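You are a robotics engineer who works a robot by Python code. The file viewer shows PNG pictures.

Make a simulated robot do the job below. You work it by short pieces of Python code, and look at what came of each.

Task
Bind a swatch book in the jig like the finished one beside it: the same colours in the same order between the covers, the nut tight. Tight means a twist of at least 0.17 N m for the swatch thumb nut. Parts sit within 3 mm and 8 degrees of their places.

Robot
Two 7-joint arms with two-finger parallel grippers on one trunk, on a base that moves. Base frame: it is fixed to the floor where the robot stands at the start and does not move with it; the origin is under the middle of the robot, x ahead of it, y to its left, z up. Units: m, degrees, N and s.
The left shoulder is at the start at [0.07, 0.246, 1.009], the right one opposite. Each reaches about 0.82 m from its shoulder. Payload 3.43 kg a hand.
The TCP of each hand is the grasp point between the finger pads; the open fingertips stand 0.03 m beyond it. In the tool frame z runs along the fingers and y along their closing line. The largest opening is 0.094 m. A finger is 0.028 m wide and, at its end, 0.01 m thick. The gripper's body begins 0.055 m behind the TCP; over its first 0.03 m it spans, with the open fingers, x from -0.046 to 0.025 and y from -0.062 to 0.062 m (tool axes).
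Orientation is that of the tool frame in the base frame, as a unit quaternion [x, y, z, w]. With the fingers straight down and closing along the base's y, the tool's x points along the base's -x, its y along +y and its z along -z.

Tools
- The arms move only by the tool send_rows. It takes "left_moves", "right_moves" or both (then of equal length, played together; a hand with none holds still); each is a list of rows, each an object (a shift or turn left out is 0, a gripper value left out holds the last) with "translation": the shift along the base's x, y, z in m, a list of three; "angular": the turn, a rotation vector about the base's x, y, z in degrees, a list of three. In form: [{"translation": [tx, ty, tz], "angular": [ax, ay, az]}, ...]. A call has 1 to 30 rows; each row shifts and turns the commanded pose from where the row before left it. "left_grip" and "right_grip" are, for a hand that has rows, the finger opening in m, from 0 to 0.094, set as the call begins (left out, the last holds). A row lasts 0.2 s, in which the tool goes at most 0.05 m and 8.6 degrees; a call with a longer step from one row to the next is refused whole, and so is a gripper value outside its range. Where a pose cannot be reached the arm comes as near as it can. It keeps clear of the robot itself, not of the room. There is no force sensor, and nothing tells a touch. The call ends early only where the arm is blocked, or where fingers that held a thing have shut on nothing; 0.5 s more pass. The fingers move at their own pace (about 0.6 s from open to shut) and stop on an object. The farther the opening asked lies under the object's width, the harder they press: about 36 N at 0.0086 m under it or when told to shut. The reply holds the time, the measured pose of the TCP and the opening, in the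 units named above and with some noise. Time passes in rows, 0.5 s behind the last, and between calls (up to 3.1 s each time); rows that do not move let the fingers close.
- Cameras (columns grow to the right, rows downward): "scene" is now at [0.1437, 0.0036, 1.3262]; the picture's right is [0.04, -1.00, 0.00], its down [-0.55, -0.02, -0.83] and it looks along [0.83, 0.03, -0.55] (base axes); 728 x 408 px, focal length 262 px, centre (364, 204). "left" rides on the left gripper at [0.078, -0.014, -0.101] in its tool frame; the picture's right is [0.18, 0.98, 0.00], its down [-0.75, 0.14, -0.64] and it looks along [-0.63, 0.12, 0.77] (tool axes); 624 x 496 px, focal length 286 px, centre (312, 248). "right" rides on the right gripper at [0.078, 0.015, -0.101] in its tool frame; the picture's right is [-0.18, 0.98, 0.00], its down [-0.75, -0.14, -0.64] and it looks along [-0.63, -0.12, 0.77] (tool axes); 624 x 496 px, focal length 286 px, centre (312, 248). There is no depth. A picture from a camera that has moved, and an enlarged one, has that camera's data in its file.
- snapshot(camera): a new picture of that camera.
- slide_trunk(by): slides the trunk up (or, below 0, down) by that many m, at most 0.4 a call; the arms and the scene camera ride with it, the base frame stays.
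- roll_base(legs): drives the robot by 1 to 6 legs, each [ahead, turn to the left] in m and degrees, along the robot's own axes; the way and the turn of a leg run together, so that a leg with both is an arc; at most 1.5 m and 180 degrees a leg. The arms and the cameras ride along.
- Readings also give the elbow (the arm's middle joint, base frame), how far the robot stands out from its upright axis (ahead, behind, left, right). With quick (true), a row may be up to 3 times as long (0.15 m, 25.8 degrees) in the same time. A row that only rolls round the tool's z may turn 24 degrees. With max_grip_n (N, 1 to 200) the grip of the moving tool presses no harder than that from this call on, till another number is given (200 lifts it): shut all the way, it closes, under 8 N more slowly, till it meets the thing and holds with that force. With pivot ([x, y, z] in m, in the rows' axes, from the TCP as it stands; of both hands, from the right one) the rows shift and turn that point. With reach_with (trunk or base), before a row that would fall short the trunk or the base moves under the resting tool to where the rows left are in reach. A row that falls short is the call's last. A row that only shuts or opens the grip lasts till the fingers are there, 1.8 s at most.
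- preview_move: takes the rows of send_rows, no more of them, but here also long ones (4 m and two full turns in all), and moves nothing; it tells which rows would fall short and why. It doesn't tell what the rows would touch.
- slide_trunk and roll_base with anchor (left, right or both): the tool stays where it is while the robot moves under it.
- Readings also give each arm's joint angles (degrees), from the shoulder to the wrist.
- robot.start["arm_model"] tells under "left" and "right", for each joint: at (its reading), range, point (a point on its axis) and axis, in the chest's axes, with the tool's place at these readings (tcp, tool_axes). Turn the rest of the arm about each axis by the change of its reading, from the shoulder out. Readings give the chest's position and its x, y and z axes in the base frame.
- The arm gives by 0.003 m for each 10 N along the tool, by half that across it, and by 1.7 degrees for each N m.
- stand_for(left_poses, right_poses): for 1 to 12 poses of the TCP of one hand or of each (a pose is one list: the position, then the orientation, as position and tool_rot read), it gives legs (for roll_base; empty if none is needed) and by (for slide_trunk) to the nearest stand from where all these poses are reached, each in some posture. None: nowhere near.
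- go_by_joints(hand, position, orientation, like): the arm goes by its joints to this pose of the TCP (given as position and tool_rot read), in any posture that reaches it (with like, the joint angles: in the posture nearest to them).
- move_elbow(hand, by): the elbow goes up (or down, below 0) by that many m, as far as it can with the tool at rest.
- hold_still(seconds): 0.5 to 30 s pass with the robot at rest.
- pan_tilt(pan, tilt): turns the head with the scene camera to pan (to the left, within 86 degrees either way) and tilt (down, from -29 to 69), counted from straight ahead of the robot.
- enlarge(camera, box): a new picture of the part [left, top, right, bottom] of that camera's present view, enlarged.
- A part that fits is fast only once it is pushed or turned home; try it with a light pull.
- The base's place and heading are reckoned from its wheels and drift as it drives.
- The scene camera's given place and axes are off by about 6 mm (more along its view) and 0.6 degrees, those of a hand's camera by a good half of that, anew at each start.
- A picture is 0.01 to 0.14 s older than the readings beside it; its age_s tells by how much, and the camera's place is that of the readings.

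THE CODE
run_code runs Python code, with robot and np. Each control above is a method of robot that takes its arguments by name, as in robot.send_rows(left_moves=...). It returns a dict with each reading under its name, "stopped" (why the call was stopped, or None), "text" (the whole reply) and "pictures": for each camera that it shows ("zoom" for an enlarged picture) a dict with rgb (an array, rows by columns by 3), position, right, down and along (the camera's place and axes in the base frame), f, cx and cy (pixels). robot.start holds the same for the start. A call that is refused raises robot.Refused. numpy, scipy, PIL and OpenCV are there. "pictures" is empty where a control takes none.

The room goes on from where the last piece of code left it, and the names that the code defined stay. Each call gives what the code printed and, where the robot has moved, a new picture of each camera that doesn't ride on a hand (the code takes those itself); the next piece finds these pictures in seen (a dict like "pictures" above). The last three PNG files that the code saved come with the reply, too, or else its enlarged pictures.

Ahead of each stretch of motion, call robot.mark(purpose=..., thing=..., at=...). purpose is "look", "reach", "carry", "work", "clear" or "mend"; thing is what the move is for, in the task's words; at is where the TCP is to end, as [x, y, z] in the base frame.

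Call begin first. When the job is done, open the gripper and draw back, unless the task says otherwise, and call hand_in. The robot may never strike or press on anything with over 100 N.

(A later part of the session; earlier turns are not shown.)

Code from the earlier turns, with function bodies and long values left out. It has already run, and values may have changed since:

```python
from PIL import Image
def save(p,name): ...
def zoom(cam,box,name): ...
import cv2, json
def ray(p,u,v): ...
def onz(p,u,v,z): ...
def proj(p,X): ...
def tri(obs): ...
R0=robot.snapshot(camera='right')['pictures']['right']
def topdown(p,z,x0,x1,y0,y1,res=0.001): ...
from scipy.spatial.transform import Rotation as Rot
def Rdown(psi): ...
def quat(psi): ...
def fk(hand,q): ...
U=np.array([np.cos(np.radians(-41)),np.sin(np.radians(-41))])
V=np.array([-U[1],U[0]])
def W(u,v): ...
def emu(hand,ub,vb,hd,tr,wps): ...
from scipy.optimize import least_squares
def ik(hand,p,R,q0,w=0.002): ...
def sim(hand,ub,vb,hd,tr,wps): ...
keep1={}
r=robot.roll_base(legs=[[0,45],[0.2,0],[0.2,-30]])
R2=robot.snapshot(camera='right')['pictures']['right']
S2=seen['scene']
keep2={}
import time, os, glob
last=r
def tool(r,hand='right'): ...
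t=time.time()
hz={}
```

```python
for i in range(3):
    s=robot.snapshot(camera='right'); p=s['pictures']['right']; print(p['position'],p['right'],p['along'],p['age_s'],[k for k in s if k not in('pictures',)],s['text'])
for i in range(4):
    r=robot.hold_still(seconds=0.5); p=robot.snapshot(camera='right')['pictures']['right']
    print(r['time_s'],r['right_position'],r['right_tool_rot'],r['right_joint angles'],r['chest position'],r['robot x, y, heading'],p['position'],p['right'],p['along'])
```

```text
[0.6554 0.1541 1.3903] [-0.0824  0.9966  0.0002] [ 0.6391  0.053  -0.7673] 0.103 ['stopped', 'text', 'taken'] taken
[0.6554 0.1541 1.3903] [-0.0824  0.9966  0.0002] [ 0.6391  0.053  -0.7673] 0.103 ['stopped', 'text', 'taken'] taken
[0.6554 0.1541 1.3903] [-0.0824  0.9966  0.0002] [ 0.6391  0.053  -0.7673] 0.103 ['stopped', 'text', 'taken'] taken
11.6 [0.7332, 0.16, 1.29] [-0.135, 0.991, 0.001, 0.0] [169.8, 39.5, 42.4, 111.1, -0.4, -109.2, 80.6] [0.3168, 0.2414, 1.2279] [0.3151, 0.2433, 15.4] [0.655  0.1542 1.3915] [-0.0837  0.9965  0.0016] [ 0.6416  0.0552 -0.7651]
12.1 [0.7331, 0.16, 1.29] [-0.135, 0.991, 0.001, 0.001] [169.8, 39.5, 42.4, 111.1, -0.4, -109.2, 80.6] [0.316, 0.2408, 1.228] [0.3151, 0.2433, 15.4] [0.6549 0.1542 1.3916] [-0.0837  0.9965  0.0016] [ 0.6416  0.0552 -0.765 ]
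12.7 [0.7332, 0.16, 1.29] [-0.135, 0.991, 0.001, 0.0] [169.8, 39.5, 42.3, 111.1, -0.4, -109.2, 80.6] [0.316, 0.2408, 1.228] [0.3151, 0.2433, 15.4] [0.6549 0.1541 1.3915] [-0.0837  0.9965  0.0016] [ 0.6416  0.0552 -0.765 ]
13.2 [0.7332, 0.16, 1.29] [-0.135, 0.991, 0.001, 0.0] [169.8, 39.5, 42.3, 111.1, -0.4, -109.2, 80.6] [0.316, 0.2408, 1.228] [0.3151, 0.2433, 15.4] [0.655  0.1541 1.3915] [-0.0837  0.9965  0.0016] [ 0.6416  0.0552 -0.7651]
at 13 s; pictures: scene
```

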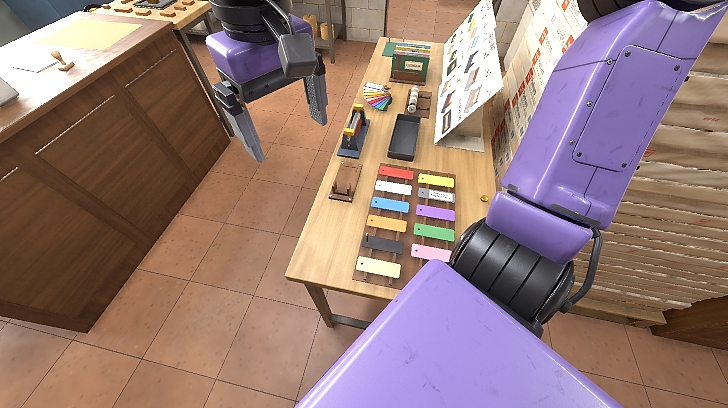

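```python
last=r
pp=robot.snapshot(camera='right')['pictures']['right']
p,R=tool(last); print(R.T@(pp['position']-p), R.T@pp['right'],R.T@pp['down'],R.T@pp['along'])
def enl(cam,box): 
    z=robot.enlarge(camera=cam,box=[int(round(b)) for b in box])['pictures']['zoom']
    for f in glob.glob('*_zoom.png'):
        try: os.remove(f)
        except Exception: pass
    return z
print('orange hole',tri([(hz['cov'],287,385.5),(keep2['r1'],135.5,2)]))
print('cream hole',tri([(hz['cov'],501.5,93.5),(keep2['r1'],76,261)]))
print('post tip',tri([(hz['cov'],361.5,265),(keep2['r1'],109.5,80)]))
print('post base',tri([(hz['cov'],386,250),(keep2['r1'],107,125)]))
print('screw near right',tri([(hz['jig'],338,101.5),(keep2['jig'],402,351.5)]))
print('screw near left',tri([(hz['jig'],489,232),(keep2['jig'],226,320.5)]))
print('screw far right',tri([(hz['jig'],100.5,373),(keep2['jig'],493,49)]))
print('cheek top',tri([(hz['jig'],309,176),(keep2['jig'],394,265)]))
print('nut',onz(S2,484.5,197.5,0.81))
for uv in [(52,214),(311,264),(301,349),(37,295)]: print(onz(keep2['r1'],*uv,0.82))
```

```text
[ 0.0769  0.0154 -0.1015] [-0.1859  0.9826  0.0004] [-0.7518 -0.1419 -0.644 ] [-0.6328 -0.1199  0.765 ]
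orange hole (array([ 0.7827, -0.0141,  0.8294]), [array([7.2, 1. ]), array([ 5. , -2.5])])
cream hole (array([0.6784, 0.0789, 0.8226]), [array([9.1, 3. ]), array([ 6.9, -2.5])])
post tip (array([0.7305, 0.032 , 0.8714]), [array([8. , 1.8]), array([ 5.6, -2.5])])
post base (array([0.7314, 0.0316, 0.8244]), [array([9. , 2.1]), array([ 6.5, -2.8])])
screw near right (array([0.8877, 0.0051, 0.8293]), [array([10.1,  1.4]), array([ 8.2, -3.6])])
screw near left (array([0.9316, 0.0531, 0.8283]), [array([10.7,  2.4]), array([ 9.9, -3. ])])
screw far right (array([ 0.9917, -0.0897,  0.8404]), [array([ 8.3, -0.9]), array([ 5.9, -4.3])])
cheek top (array([0.8985, 0.0017, 0.8646]), [array([7.5, 0.9]), array([ 6. , -2.6])])
nut [ 0.683  -0.3901  0.81  ]
[0.7058 0.0801 0.82  ]
[ 0.6244 -0.0125  0.82  ]
[0.5933 0.0142 0.82  ]
[0.6743 0.1054 0.82  ]
at 13 s; pictures: none, as the robot has not moved
```

```python
from scipy.interpolate import PchipInterpolator, CubicSpline
from scipy.spatial.transform import Slerp
def mosaic(cam='right',n=3,rows=(0,1)):
    Wd,H=624,496; base=robot.snapshot(camera=cam)['pictures'][cam]
    out={k:v for k,v in base.items()}; out['f']=base['f']*n; out['cx']=base['cx']*n; out['cy']=base['cy']*n
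    big=cv2.resize(base['rgb'].astype(np.uint8),(Wd*n,H*n),interpolation=cv2.INTER_CUBIC)
    w,h=Wd//n,H//n
    for j in rows:
        for i in range(n):
            z=enl(cam,[i*w,j*h,(i+1)*w,(j+1)*h]); big[j*H:(j+1)*H,i*Wd:(i+1)*Wd]=z['rgb']
            assert abs(z['cx']+i*Wd-out['cx'])<0.2 and abs(z['cy']+j*H-out['cy'])<0.2,(z['cx'],z['cy'],z['f'])
    out['rgb']=big; out['read']={k:v for k,v in last.items() if k!='pictures'}
    return out
def psi_of(R): return np.degrees(np.arctan2(R[1,0],R[0,0]))%360
def show(r):
    p,R=tool(r); print('t',r['time_s'],'p',p,'psi %.2f'%psi_of(R),'zaxis',R[:,2],'w',r['right_gripper_width'],'q',r['right_joint angles'],'el',r['right_elbow'],'chest',r['chest position'],'stop',r['stopped'])
cmd=dict(p=tool(last)[0],R=tool(last)[1])
def plan(wps,vmax=0.04,wmax=8.0,nmin=2,ease=True):
    P=np.array([cmd['p']]+[np.array(w[0],float) for w in wps]); Rs=Rot.from_matrix([cmd['R']]+[w[1] for w in wps])
    seg=np.maximum(np.linalg.norm(np.diff(P,axis=0),axis=1)/vmax,np.degrees((Rs[1:]*Rs[:-1].inv()).magnitude())/wmax)
    seg=np.maximum(seg,[w[2] if len(w)>2 else 0.5 for w in wps])
    T=np.r_[0,np.cumsum(seg)]; f=PchipInterpolator(T,P); sl=Slerp(T,Rs)
    n=max(nmin,int(np.ceil(T[-1])))
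    while True:
        w=np.ones(n)
        if ease and n>=4: w[0]=w[-1]=0.5
        s=np.r_[0,np.cumsum(w)]/w.sum()*T[-1]; s[-1]=T[-1]
        pp=f(s); rr=sl(s); dp=np.diff(pp,axis=0); dr=np.degrees((rr[1:]*rr[:-1].inv()).as_rotvec())
        if np.linalg.norm(dp,axis=1).max()<=0.049 and np.linalg.norm(dr,axis=1).max()<=8.5: break
        n+=1
    return [{'translation':a.tolist(),'angular':b.tolist()} for a,b in zip(dp,dr)]
def go(wps,grip=None,extra={},**kw):
    global last
    rows=plan(wps,**kw); assert len(rows)<=30,len(rows)
    pv=robot.preview_move(right_moves=rows)['text']
    if 'every row' not in pv: raise Exception(pv)
    a=dict(right_moves=rows,**extra)
    if grip is not None: a['right_grip']=grip
    last=robot.send_rows(**a); cmd['p']=np.array(wps[-1][0],float); cmd['R']=wps[-1][1]
    show(last); p,R=tool(last); print('  rows',len(rows),'err mm',(p-cmd['p'])*1000,'deg',np.degrees(Rot.from_matrix(R@cmd['R'].T).as_rotvec()))
    return last
views={}
views['v0']=mosaic(n=4,rows=(0,1))
robot.mark(purpose='reach',thing='back cover with the post',at=[0.70,0.0,0.85])
go([([0.80,0.03,1.06],Rdown(208))],grip=0.058)
views['v1']=mosaic(n=4,rows=(0,1,2))
Image.fromarray(views['v1']['rgb'][:1300]).resize((1664,867)).save('a.png')
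print(last['pictures'].keys())
```

```text
t 15.1 p [0.7986 0.0304 1.0607] psi 207.88 zaxis [ 0.0019  0.0005 -1.    ] w 0.0579 q [139.9, 78.6, 41.0, 123.6, -50.5, -103.0, 60.3] el [0.5848, -0.2311, 1.2734] chest [0.3158, 0.2407, 1.2284] stop None
  rows 7 err mm [-1.4  0.4  0.7] deg [ 0.0277 -0.1111 -0.122 ]
dict_keys([])
at 15 s; pictures: scene, a.png
```

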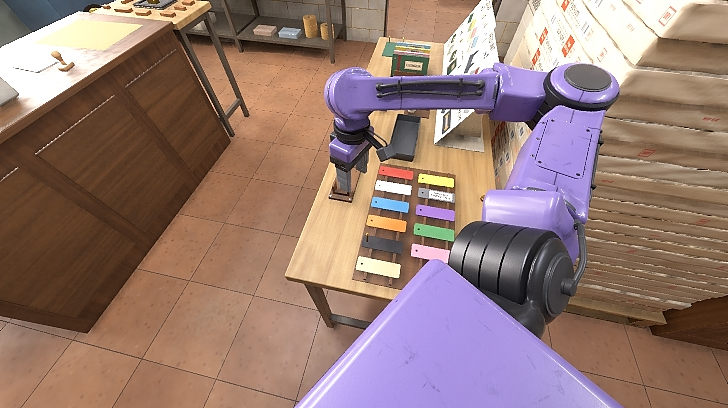

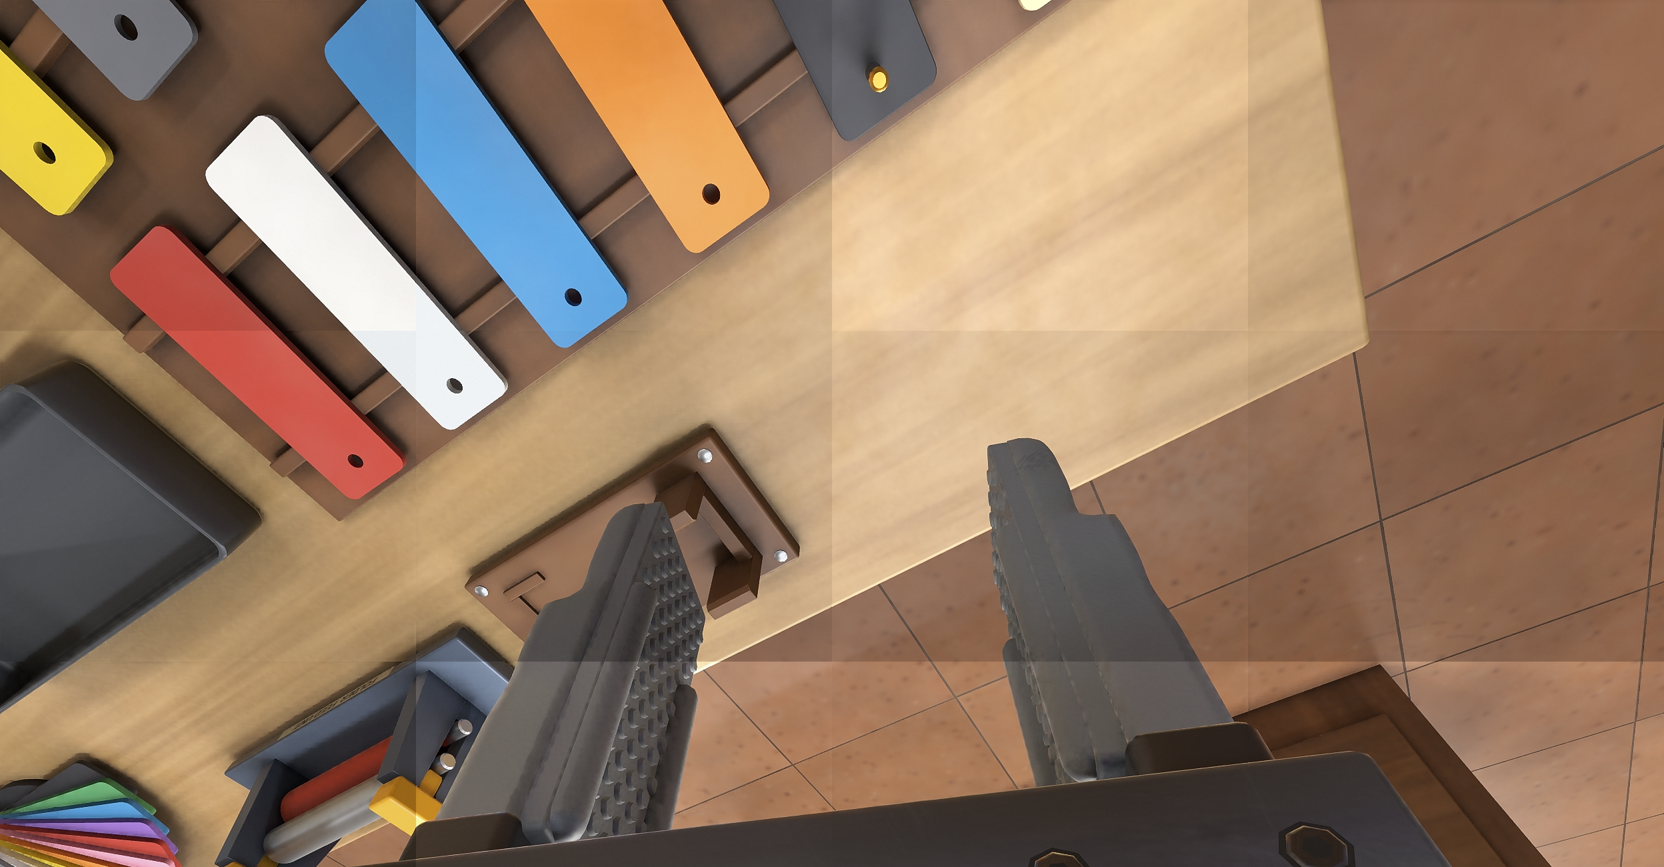

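```python
from scipy import ndimage as ndi
def sample(p,X,img=None):
    uv=proj(p,X).astype(np.float32)-0.5
    return cv2.remap((p['rgb'] if img is None else img).astype(np.float32),uv[...,0],uv[...,1],cv2.INTER_CUBIC)
def rect(p,C,hx,hy,res,ex=(1,0,0),ey=(0,-1,0)):
    a=np.arange(-round(hx/res),round(hx/res)+1)*res; b=np.arange(-round(hy/res),round(hy/res)+1)*res
    X=np.asarray(C,float)+a[None,:,None]*np.asarray(ex,float)+b[:,None,None]*np.asarray(ey,float)
    return np.clip(sample(p,X),0,255).astype(np.uint8),X
def circfit(xy):
    c=xy.mean(0); r=np.linalg.norm(xy-c,axis=1).mean()
    s=least_squares(lambda v:(np.linalg.norm(xy-v[:2],axis=1)-v[2])*1000,[*c,r],loss='cauchy',f_scale=0.05,x_scale=0.001)
    return s.x[:2],s.x[2],np.median(np.abs(s.fun))
def hole(p,C,search=0.007,ex=(1,0,0),ey=(0,-1,0)):
    C=np.asarray(C,float); ex=np.asarray(ex,float); ey=np.asarray(ey,float)
    im,X=rect(p,C,search+0.003,search+0.003,0.0001,ex,ey); im=im.astype(float)
    top=np.median(im.reshape(-1,3),0); d=np.linalg.norm(im-top,axis=2); d=np.minimum(d,60)
    yy,xx=np.mgrid[-60:61,-60:61]; rr=np.hypot(xx,yy); k=(rr<32)/(rr<32).sum()-((rr>38)&(rr<58))/((rr>38)&(rr<58)).sum()
    s=cv2.filter2D(d,-1,k); m=30; s[:m]=s[-m:]=-99; s[:,:m]=s[:,-m:]=-99
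    i,j=np.unravel_index(s.argmax(),s.shape); C=X[i,j]
    for it in range(2):
        th=np.radians(np.arange(0,360,4)); rs=np.arange(0.0052,0.0018,-0.00002)
        dirs=np.cos(th)[:,None]*ex+np.sin(th)[:,None]*ey
        g=sample(p,C+dirs[:,None,:]*rs[None,:,None]); top=np.median(g[:,:25],1,keepdims=True)
        L=(g*top).sum(2)/np.linalg.norm(top,axis=2)
        gr=-ndi.gaussian_filter1d(L,3,axis=1,order=1)
        e=[]
        for row in gr:
            i0=np.argmax(row>0.6*row.max())
            while i0+1<len(row) and row[i0+1]>row[i0]: i0+=1
            e.append(rs[i0])
        e=np.array(e); c,r,res=circfit(np.c_[e*np.cos(th),e*np.sin(th)]); C=C+c[0]*ex+c[1]*ey
    return C,r,res
v0,v1=views['v0'],views['v1']
px1=dict(orange=(711,194),blue=(573,297),white=(455,385),red=(355,460),yellow=(44,152),grey=(126,26))
obs={}
H={}
for k,(u,v) in px1.items():
    C1,r1,e1=hole(v1,onz(v1,u*1.5,v*1.5,0.82)); C0,r0,e0=hole(v0,C1)
    obs[('v1',k)]=proj(v1,C1); obs[('v0',k)]=proj(v0,C0)
    X,res=tri([(v1,*proj(v1,C1)),(v0,*proj(v0,C0))]); H[k]=C1
    print(k,C1,round(r1*2000,2),round(e1,3),C0,round(r0*2000,2),round(e0,3),X,res)
print('post',onz(v1,879.5*1.5,80*1.5,0.868))
im,_=rect(v0,[0.76,-0.09,0.82],0.25,0.2,0.0004,ex=(*U,0),ey=(*-V,0)); Image.fromarray(im).save('a.png')
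```

```text
orange [ 0.7857 -0.0222  0.82  ] 6.94 0.03 [ 0.7869 -0.0192  0.82  ] 6.89 0.031 [ 0.7888 -0.0231  0.8076] [array([-0.1,  4. ]), array([-0.6, -2.2])]
blue [ 0.8391 -0.0698  0.82  ] 6.95 0.029 [ 0.8405 -0.0668  0.82  ] 6.89 0.034 [ 0.8466 -0.0746  0.7995] [array([-0.6,  1.9]), array([ 0.1, -1.1])]
white [ 0.8925 -0.1174  0.82  ] 6.87 0.037 [ 0.8942 -0.1144  0.82  ] 6.77 0.048 [ 0.9055 -0.1271  0.7933] [array([ 0.3, -0.4]), array([-0.1,  0.3])]
red [ 0.9441 -0.1631  0.82  ] 6.91 0.023 [ 0.9461 -0.1601  0.82  ] 6.84 0.046 [ 0.9578 -0.1732  0.798 ] [array([ 2.7, -0.8]), array([-1.5,  0.7])]
yellow [ 0.846  -0.2632  0.82  ] 6.92 0.022 [ 0.8477 -0.2604  0.82  ] 6.86 0.046 [ 0.8355 -0.237   0.8527] [array([3.2, 6.4]), array([-1.9, -2.9])]
grey [ 0.7963 -0.2242  0.82  ] 6.93 0.025 [ 0.7977 -0.2213  0.82  ] 6.9 0.032 [ 0.7826 -0.1813  0.8821] [array([ 3.9, -1.1]), array([-1.6,  0.9])]
post [0.7321 0.0252 0.868 ]
at 15 s; pictures: a.png
```

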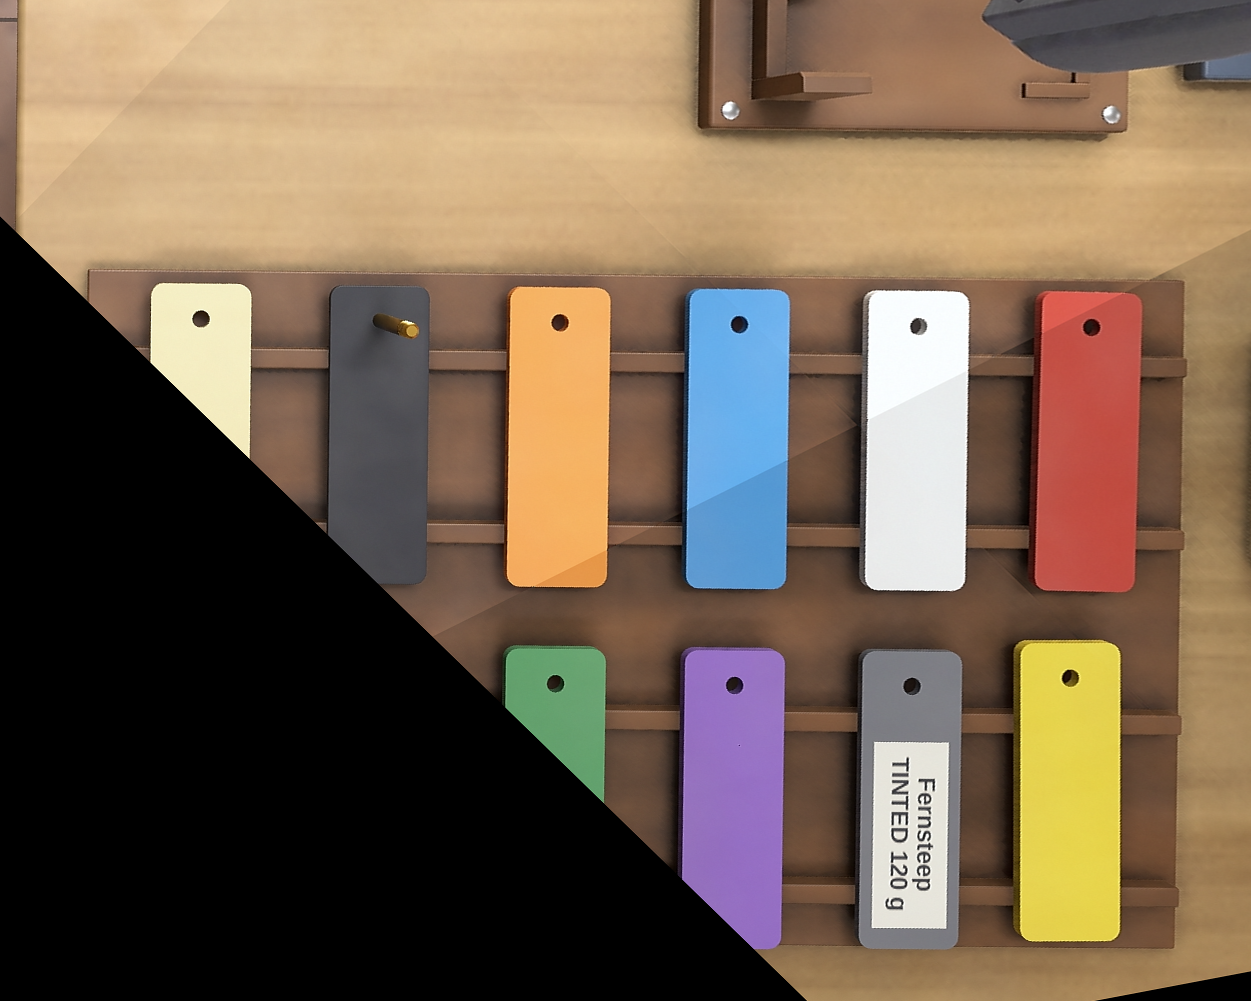

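```python
go([([0.7082,-0.0025,0.895],Rdown(228.4))])
views['v2']=v2=mosaic(n=4,rows=(0,1,2))
Image.fromarray(v2['rgb'][:1300]).resize((1664,867)).save('a.png')
```

```text
t 16.7 p [ 0.7092 -0.004   0.8928] psi 228.16 zaxis [-0.0026  0.001  -1.    ] w 0.0579 q [125.7, 98.4, 25.7, 134.5, -88.9, -87.5, 35.2] el [0.5154, -0.2587, 1.1905] chest [0.3158, 0.2407, 1.2284] stop None
  rows 5 err mm [ 1.  -1.5 -2.2] deg [ 0.0575  0.1515 -0.2423]
at 17 s; pictures: scene, a.png
```

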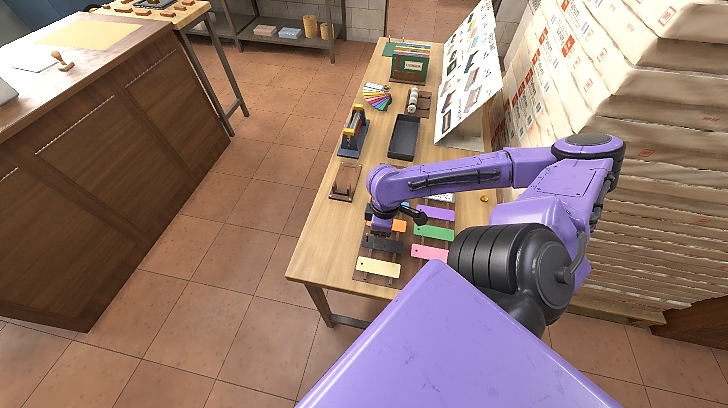

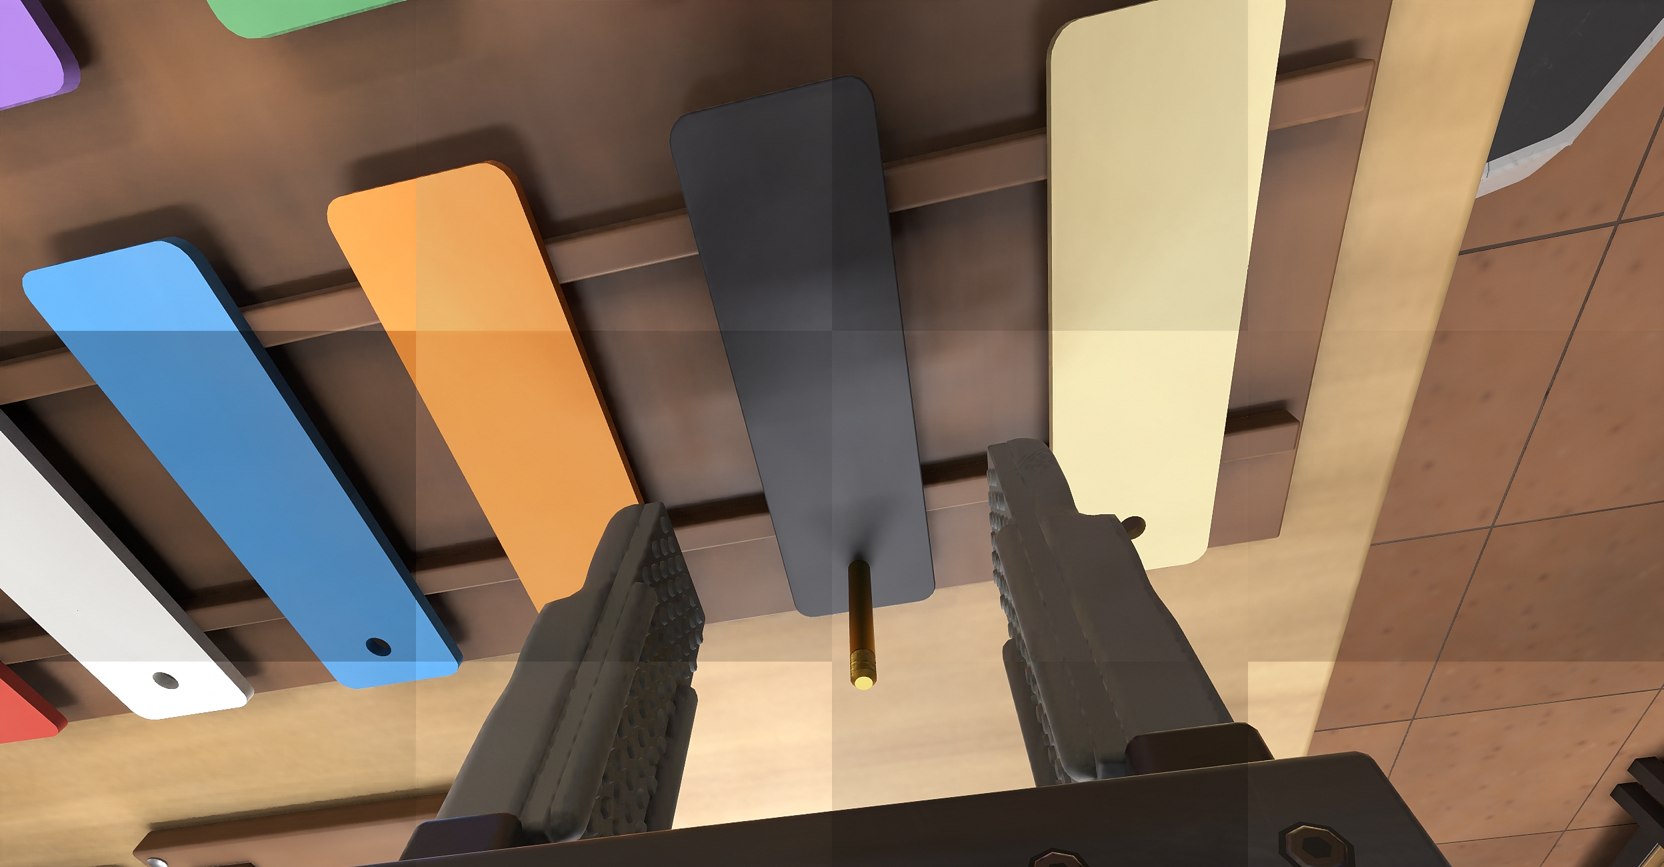

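```python
last=robot.hold_still(seconds=0.5); show(last)
views['v3']=v3=mosaic(n=4,rows=(0,1,2)); print(v2['position'],v3['position'],v2['along'],v3['along'])
def crop(p,u,v,h,s):
    u,v=int(u),int(v); im=p['rgb'][v-h:v+h,u-h:u+h]
    im=(255*(im/255.)**0.7).astype(np.uint8)
    return cv2.resize(im,None,fx=s,fy=s,interpolation=cv2.INTER_CUBIC)
a=np.hstack([crop(v0,860,880,130,2.5),crop(v0,1690,730,130,2.5)]); b=np.hstack([crop(v1,990,850,130,2.5),crop(v1,1530,760,130,2.5)])
Image.fromarray(np.vstack([a,b])).save('a.png')
z=enl('scene',[345,195,435,262]); save(z,'b.png')
```

```text
t 17.2 p [ 0.7093 -0.0042  0.8927] psi 228.16 zaxis [-0.0018 -0.0008 -1.    ] w 0.0579 q [125.7, 98.4, 25.7, 134.5, -88.9, -87.5, 35.3] el [0.5154, -0.2587, 1.1905] chest [0.3158, 0.2406, 1.2284] stop None
[ 0.646  -0.0512  0.9935] [ 0.6461 -0.0513  0.9935] [ 0.5071  0.3923 -0.7675] [ 0.5073  0.3915 -0.7677]
at 17 s; pictures: scene, a.png, b.png
```

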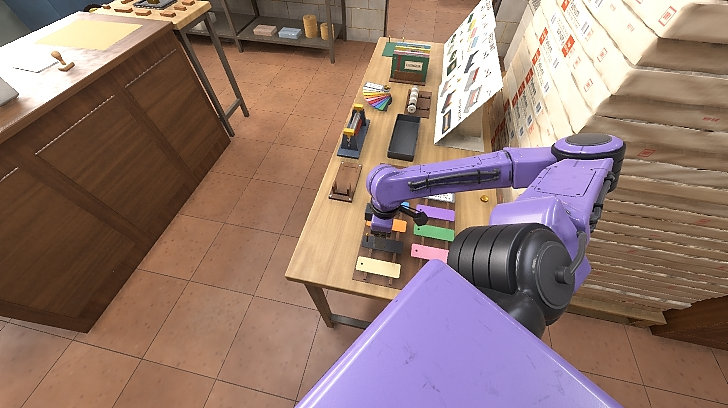

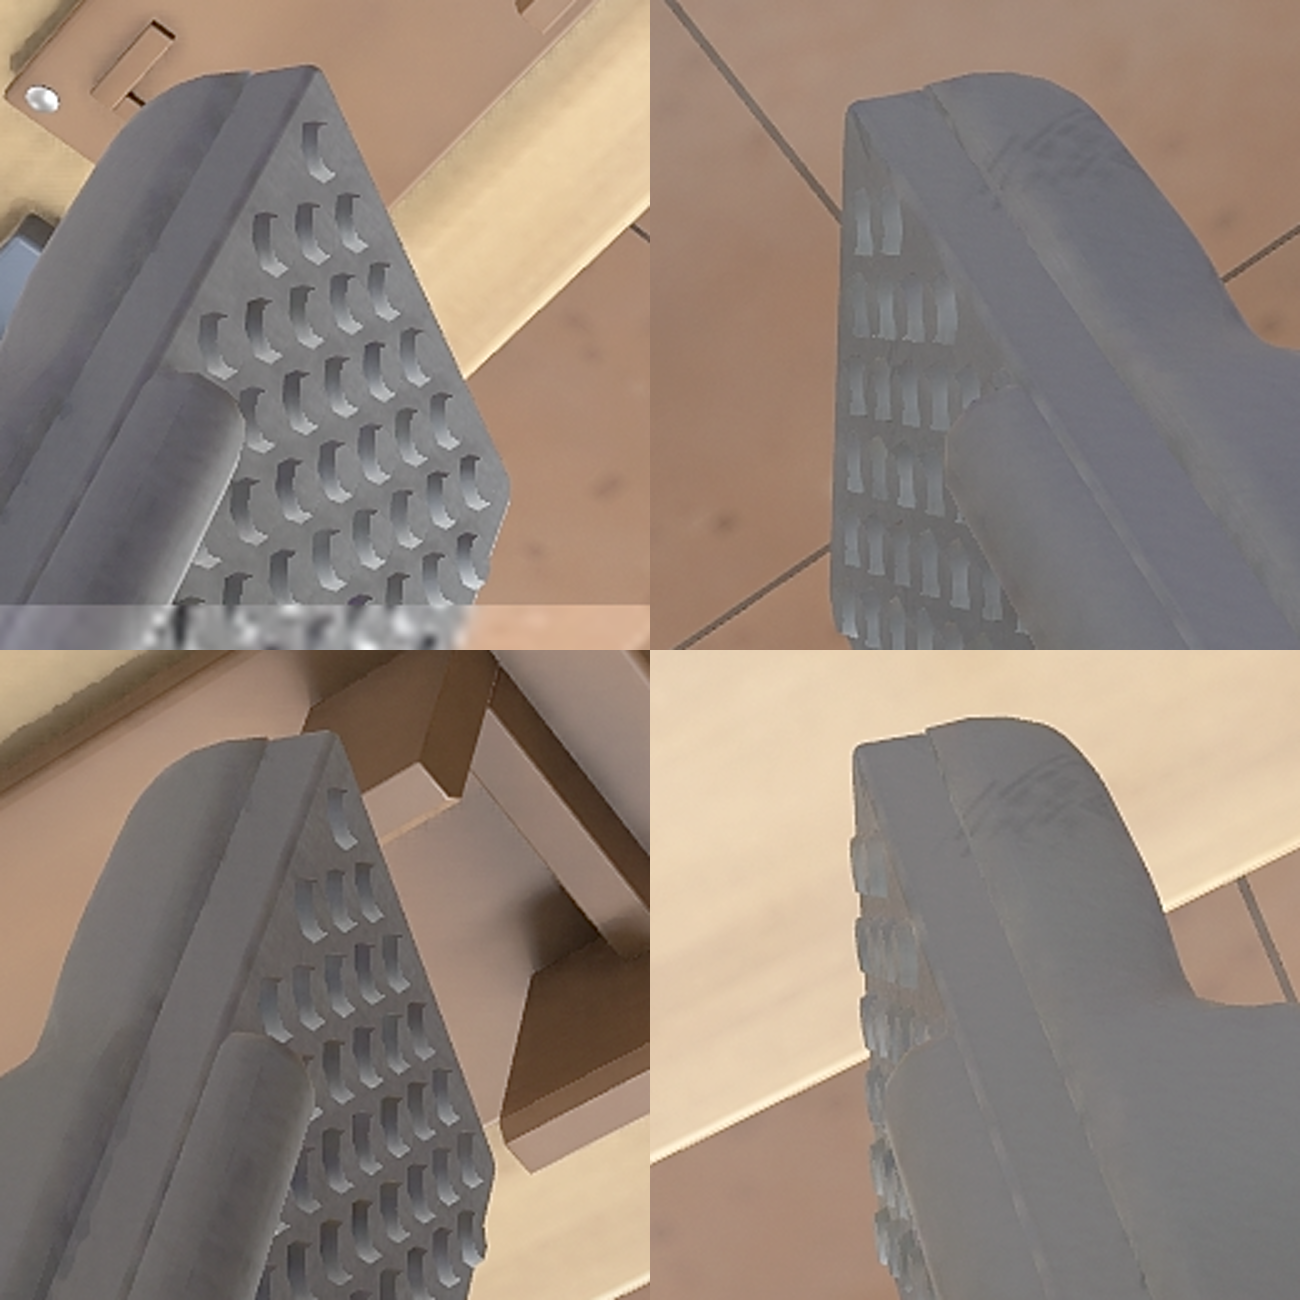

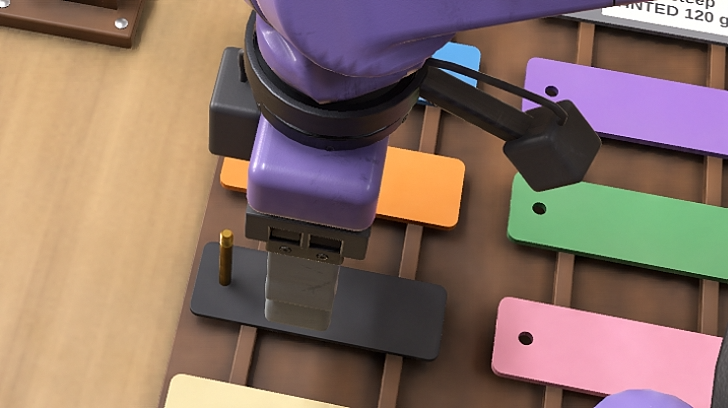

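```python
def camR(p):
    R=np.array([p['right'],p['down'],p['along']]).T; u,_,vt=np.linalg.svd(R); return u@vt
Ms=[];ts=[]
for k,v in views.items():
    p,R=tool(v['read']); Ms.append(R.T@camR(v)); ts.append(camR(v).T@(p-v['position']))
M0=Rot.from_matrix(Ms).mean().as_matrix(); t0=np.mean(ts,0); print(M0,np.array(ts),-M0@t0)
def toolpose(p):
    R=camR(p); return np.array(p['position'])+R@t0, R@M0.T
cal=np.zeros(6)
def fix(p,c=None):
    c=cal if c is None else c
    tp,tR=toolpose(p); R=tR@Rot.from_rotvec(c[3:]).as_matrix()@M0
    q=dict(p); q.update(position=np.array(p['position'])+tR@c[:3],right=R[:,0],down=R[:,1],along=R[:,2]); return q
def intool(p,c=None):
    c=cal if c is None else c
    R=Rot.from_rotvec(c[3:]).as_matrix()@M0
    q=dict(p); q.update(position=-M0@t0+c[:3],right=R[:,0],down=R[:,1],along=R[:,2]); return q
def gmask(p):
    w=p['read']['right_gripper_width']/2; q=intool(p); m=np.zeros(p['rgb'].shape[:2],np.uint8)
    for sg in (-1,1):
        pts=[[x,sg*y,z] for x in(-0.017,0.017) for (y,z) in ((w-0.003,0.033),(w+0.013,0.033),(w+0.022,0.012),(w+0.03,-0.055),(w-0.005,-0.055))]
        cv2.fillConvexPoly(m,cv2.convexHull(proj(q,pts).astype(np.int32)),1)
    pts=[[0.028,-0.07,-0.054],[0.028,0.07,-0.054],[0.028,0.07,-0.1],[0.028,-0.07,-0.1]]
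    cv2.fillConvexPoly(m,cv2.convexHull(proj(q,pts).astype(np.int32)),1)
    return m
def edge(p,A,B,n,mask=None,rng=0.0025,N=40,thr=0.45,tol=0.00012):
    A,B,n=map(lambda x:np.asarray(x,float),(A,B,n))
    s=np.linspace(0,1,N); ds=np.arange(-rng,rng,0.00002); base=A+(B-A)*s[:,None]
    X=base[:,None,:]+ds[None,:,None]*n; uv=proj(p,X); Hh,Ww=p['rgb'].shape[:2]
    ok=((uv[...,0]>2)&(uv[...,0]<Ww-3)&(uv[...,1]>2)&(uv[...,1]<Hh-3)).all(1)
    if mask is not None: ok&=~mask[np.clip(uv[...,1].astype(int),0,Hh-1),np.clip(uv[...,0].astype(int),0,Ww-1)].any(1)
    if ok.sum()<8: return None
    g=sample(p,X); gr=np.linalg.norm(ndi.gaussian_filter1d(g,4,axis=1,order=1),axis=2); e=np.zeros(N)
    for i,row in enumerate(gr):
        i0=np.argmax(row>thr*row.max())
        while i0+1<len(row) and row[i0+1]>row[i0]: i0+=1
        e[i]=ds[i0]
    idx=np.where(ok)[0]; best=None
    for i in idx[::2]:
        for j in idx[idx>i+4][::2]:
            ln=e[i]+(e[j]-e[i])*(s-s[i])/(s[j]-s[i]); inl=ok&(np.abs(e-ln)<tol)
            if best is None or inl.sum()>best.sum(): best=inl
    if best is None or best.sum()<max(7,0.55*ok.sum()): return None
    k=np.polyfit(s[best],e[best],1); se=np.array([s[best].min(),s[best].max()])
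    return A+(B-A)*se[:,None]+np.polyval(k,se)[:,None]*n
def ax(psi): a=np.radians(psi); return np.array([np.cos(a),np.sin(a),0]),np.array([np.sin(a),-np.cos(a),0])
def swobs(p,C,a,b,mask,rng=0.0025,withhole=True):
    out=[]
    E={'+':(C-0.005*a+0.02*b,C+0.097*a+0.02*b,b),'-':(C-0.005*a-0.02*b,C+0.097*a-0.02*b,-b),'h':(C-0.014*a-0.012*b,C-0.014*a+0.012*b,-a),'t':(C+0.106*a-0.012*b,C+0.106*a+0.012*b,a)}
    for k,(A,B,n) in E.items():
        e=edge(p,A,B,n,mask,rng)
        if e is not None: out+= [(k,proj(p,x)) for x in e]
    uv=proj(p,C+np.array([[0,0,0],0.005*a,-0.005*a,0.005*b,-0.005*b])).astype(int); Hh,Ww=p['rgb'].shape[:2]
    if withhole and (uv>5).all() and (uv<[Ww-5,Hh-5]).all() and not mask[uv[:,1],uv[:,0]].any():
        c,r,e=hole(p,C,0.004,a,b)
        if e<0.08 and abs(r-0.0035)<0.0002: out.append(('o',proj(p,c)))
    return out
names=['cream','dark','orange','blue','white','red','pink','green','purple','grey','yellow']
du=(H['red']-H['orange'])/3
H.update(dark=H['orange']-du*1.015,cream=H['orange']-2.03*du,purple=H['grey']-du,green=H['grey']-2.01*du,pink=H['grey']-3.02*du)
SW={k:np.array([*H[k][:2],228.4]) for k in names}; ZT=0.82
print(hole(v3,H['blue']),H['blue'])
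OB={}
for vn,off in (('v0',[0.0014,0.003,0]),('v1',[0,0,0]),('v3',hole(v3,H['blue'])[0]-H['blue'])):
    v=views[vn]; m=gmask(v)
    for k in names:
        if k=='pink': continue
        o=swobs(v,H[k]+off,*ax(228.4),m,0.003,k!='dark')
        if o: OB[(vn,k)]=o; print(vn,k,''.join(x[0] for x in o))
FO=[(0.0943,1,-1,857.2,775.6),(0.0943,-1,-1,934.8,943.2),(0.0943,1,1,1638.8,640.8),(0.0579,1,-1,993.2,752),(0.0579,-1,-1,1058.8,924),(0.0579,1,1,1481.2,668.4)]
def ba(verbose=True,sp=0.0003,sr=0.05):
    vs=sorted({k[0] for k in OB}); ns=sorted({k[1] for k in OB})
    x0=np.r_[cal,ZT,0.02,0.014,0.106,0.013,0.0005,0.03,np.concatenate([SW[k] for k in ns]),np.zeros(6*len(vs))]
    def f(x,det=False):
        c=x[:6]; z,hw,eh,et,fx,fy,fz=x[6:13]; S=dict(zip(ns,x[13:13+3*len(ns)].reshape(-1,3))); D=dict(zip(vs,x[13+3*len(ns):].reshape(-1,6))); res=[]; lab=[]
        cams={}
        for vn in vs:
            q=fix(views[vn],c); dR=Rot.from_rotvec(D[vn][3:]).as_matrix()
            q.update(position=q['position']+D[vn][:3],right=dR@q['right'],down=dR@q['down'],along=dR@q['along']); cams[vn]=q
        for (vn,k),o in OB.items():
            a,b=ax(S[k][2]); C=np.array([*S[k][:2],z]); sg=0.00005+0.0002*(cams[vn]['position'][2]-z)
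            for t,uv in o:
                d=onz(cams[vn],*uv,z)-C
                rr={'+':[d@b-hw],'-':[-d@b-hw],'h':[-d@a-eh],'t':[d@a-et],'o':[2*d@a,2*d@b]}[t]
                res+=[r/sg for r in rr]; lab+=[(vn,k,t)]*len(rr)
        q=intool(views['v0'],c)
        for w,sx,sy,u,v in FO: res+=list((proj(q,[sx*fx,sy*(w/2+fy),fz])-[u,v])/1.2); lab+=['f']*2
        if det: return np.array(res),lab
        res+=list(c[:3]/0.004)+list(c[3:]/0.007)+[(fz-0.03)/0.0007]
        for vn in vs: res+=list(D[vn][:3]/sp)+list(D[vn][3:]/np.radians(sr))
        return np.array(res)
    s=least_squares(f,x0,loss='soft_l1',x_scale='jac'); x=s.x; r,lab=f(x,True)
    sd=np.sqrt(np.diag(np.linalg.pinv(s.jac.T@s.jac)))
    if verbose:
        print('cal mm',x[:3]*1000,'deg',np.degrees(x[3:6]),'sd',sd[:3]*1000,np.degrees(sd[3:6])); print('z,hw,eh,et,fx,fy,fz',x[6:13]*1000,sd[6:13]*1000); print('rms',np.sqrt(np.mean(r**2)),[(l,round(v,1)) for l,v in zip(lab,r) if abs(v)>2.5])
        for vn,d in zip(vs,x[13+3*len(ns):].reshape(-1,6)): print(vn,d[:3]*1000,np.degrees(d[3:]))
    return x[:6],x[6],dict(zip(ns,x[13:13+3*len(ns)].reshape(-1,3)))
c,z,S=ba(); print(S)
```

```text
[[-0.1849 -0.7531 -0.6314]
 [ 0.9828 -0.1417 -0.1187]
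 [-0.0001 -0.6425  0.7663]] [[-0.0008 -0.0054  0.1282]
 [-0.     -0.0041  0.1273]
 [-0.0013 -0.004   0.1278]
 [-0.0013 -0.0041  0.1279]] [ 0.0772  0.0154 -0.1007]
(array([ 0.8376, -0.0709,  0.82  ]), np.float64(0.003463589304427297), np.float64(0.022358504405656884)) [ 0.8391 -0.0698  0.82  ]
v0 cream ++--hho
v0 dark ++hhtt
v0 orange ++--hhtto
v0 blue ++--hhtto
v0 white ++--hhtto
v0 red ++--hhtto
v0 green --hho
v0 purple ++--hho
v0 grey ++--hhtto
v0 yellow ++--hhtto
v1 dark --hh
v1 orange ++--hho
v1 blue ++--hhtto
v1 white ++--hhtto
v1 red ++--hhtto
v1 grey --hho
v1 yellow ++hho
v3 cream ++--
v3 dark ++--hhtt
v3 orange ++--tt
v3 blue ++--hhtto
v3 white ++--hho
v3 red hh
v3 green hh
v3 purple hh
cal mm [-1.9536 -1.0307  1.942 ] deg [0.2776 0.0634 0.0684] sd [0.5484 0.242  1.1381] [0.0468 0.0553 0.1004]
z,hw,eh,et,fx,fy,fz [816.5315  20.0937  14.0904 106.1842  13.6319   1.2974  29.9472] [1.1608 0.0294 0.0332 0.1252 0.1362 0.3001 0.6955]
rms 1.5044731584682056 [(('v0', 'dark', 't'), np.float64(-6.2)), (('v0', 'dark', 't'), np.float64(-6.1)), (('v3', 'dark', '+'), np.float64(-8.1)), (('v3', 'dark', '+'), np.float64(-5.1)), (('v3', 'dark', '-'), np.float64(-3.3)), (('v3', 'dark', '-'), np.float64(-6.4)), (('v3', 'dark', 'h'), np.float64(-6.8)), (('v3', 'dark', 'h'), np.float64(-5.1)), (('v3', 'dark', 't'), np.float64(-7.0)), (('v3', 'dark', 't'), np.float64(-7.8))]
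v0 [-0.0132 -0.0819  0.0056] [-0.0128  0.0784 -0.0167]
v1 [ 0.0915  0.2241 -0.0429] [ 0.0334 -0.0114  0.0495]
v3 [-0.0767 -0.1067  0.0371] [ 0.004  -0.024  -0.0282]
{'blue': array([  0.8426,  -0.0716, 228.2719]), 'cream': array([  0.681 ,   0.0724, 228.2663]), 'dark': array([  0.7343,   0.0243, 228.4411]), 'green': array([  0.6921,  -0.132 , 228.2828]), 'grey': array([  0.7995,  -0.2272, 228.2505]), 'orange': array([  0.7887,  -0.0236, 228.2804]), 'purple': array([  0.7459,  -0.18  , 228.2715]), 'red': array([  0.9486,  -0.1656, 227.5373]), 'white': array([  0.8964,  -0.1195, 228.2773]), 'yellow': array([  0.8497,  -0.2667, 229.0185])}
at 17 s; pictures: none, as the robot has not moved
```

```python
cal,ZT=c,z; SW.update(S)
def side(p,C,a,h=0.012,w=0.012,res=0.00004):
    im,_=rect(p,C,w,h,res,a,(0,0,-1)); im=np.ascontiguousarray((255*(im/255.)**0.6).astype(np.uint8))
    n=im.shape[0]//2
    for k in range(-int(h*1000),int(h*1000)+1):
        y=int(round(n-k*0.001/res)); cv2.line(im,(0,y),(25 if k%5 else 60,y),(255,0,0) if k==0 else (0,255,0),1)
    return im
a,b=ax(228.3)
def C3(k,z=None): return np.array([*SW[k][:2],ZT if z is None else z])
i1=side(fix(v3),C3('blue')+0.086*a+0.02*b,a); i2=side(fix(v1),C3('dark')+0.016*a-0.02*b,a)
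zs3=enl('scene',[356,228,416,262])
print(b)
Image.fromarray(np.hstack([i1,i2])).save('a.png'); save(zs3,'b.png')
f0,f1=fix(v0),fix(v1)
print(tri([(f0,*proj(v0,[0.76,-0.09,0.82]+np.r_[U,0]*(730-625)*0.0004-np.r_[V,0]*(110-500)*0.0004)),(f1,705.5*1.5,456*1.5),(fix(v3),157*1.5,865*1.5)]))
print('tip',tri([(f1,879.5*1.5,80*1.5),(fix(v3),863.5*1.5,683*1.5)]))
im0,_=rect(f0,[0.965,-0.028,0.815],0.1,0.06,0.00015,ex=(*U,0),ey=(*-V,0)); im1,_=rect(f1,[0.965,-0.028,0.815],0.1,0.06,0.00015,ex=(*U,0),ey=(*-V,0))
Image.fromarray(np.vstack([im0,im1])).save('c.png')
```

```text
[-0.7466  0.6652  0.    ]
(array([ 0.8683, -0.0257,  0.8772]), [array([-86.2, -14.4]), array([-86.7, -15.2]), array([392.4,  87.9])])
tip (array([0.7347, 0.0241, 0.8625]), [array([ 0.6, -0.3]), array([-0.9,  0. ])])
at 17 s; pictures: a.png, b.png, c.png
```

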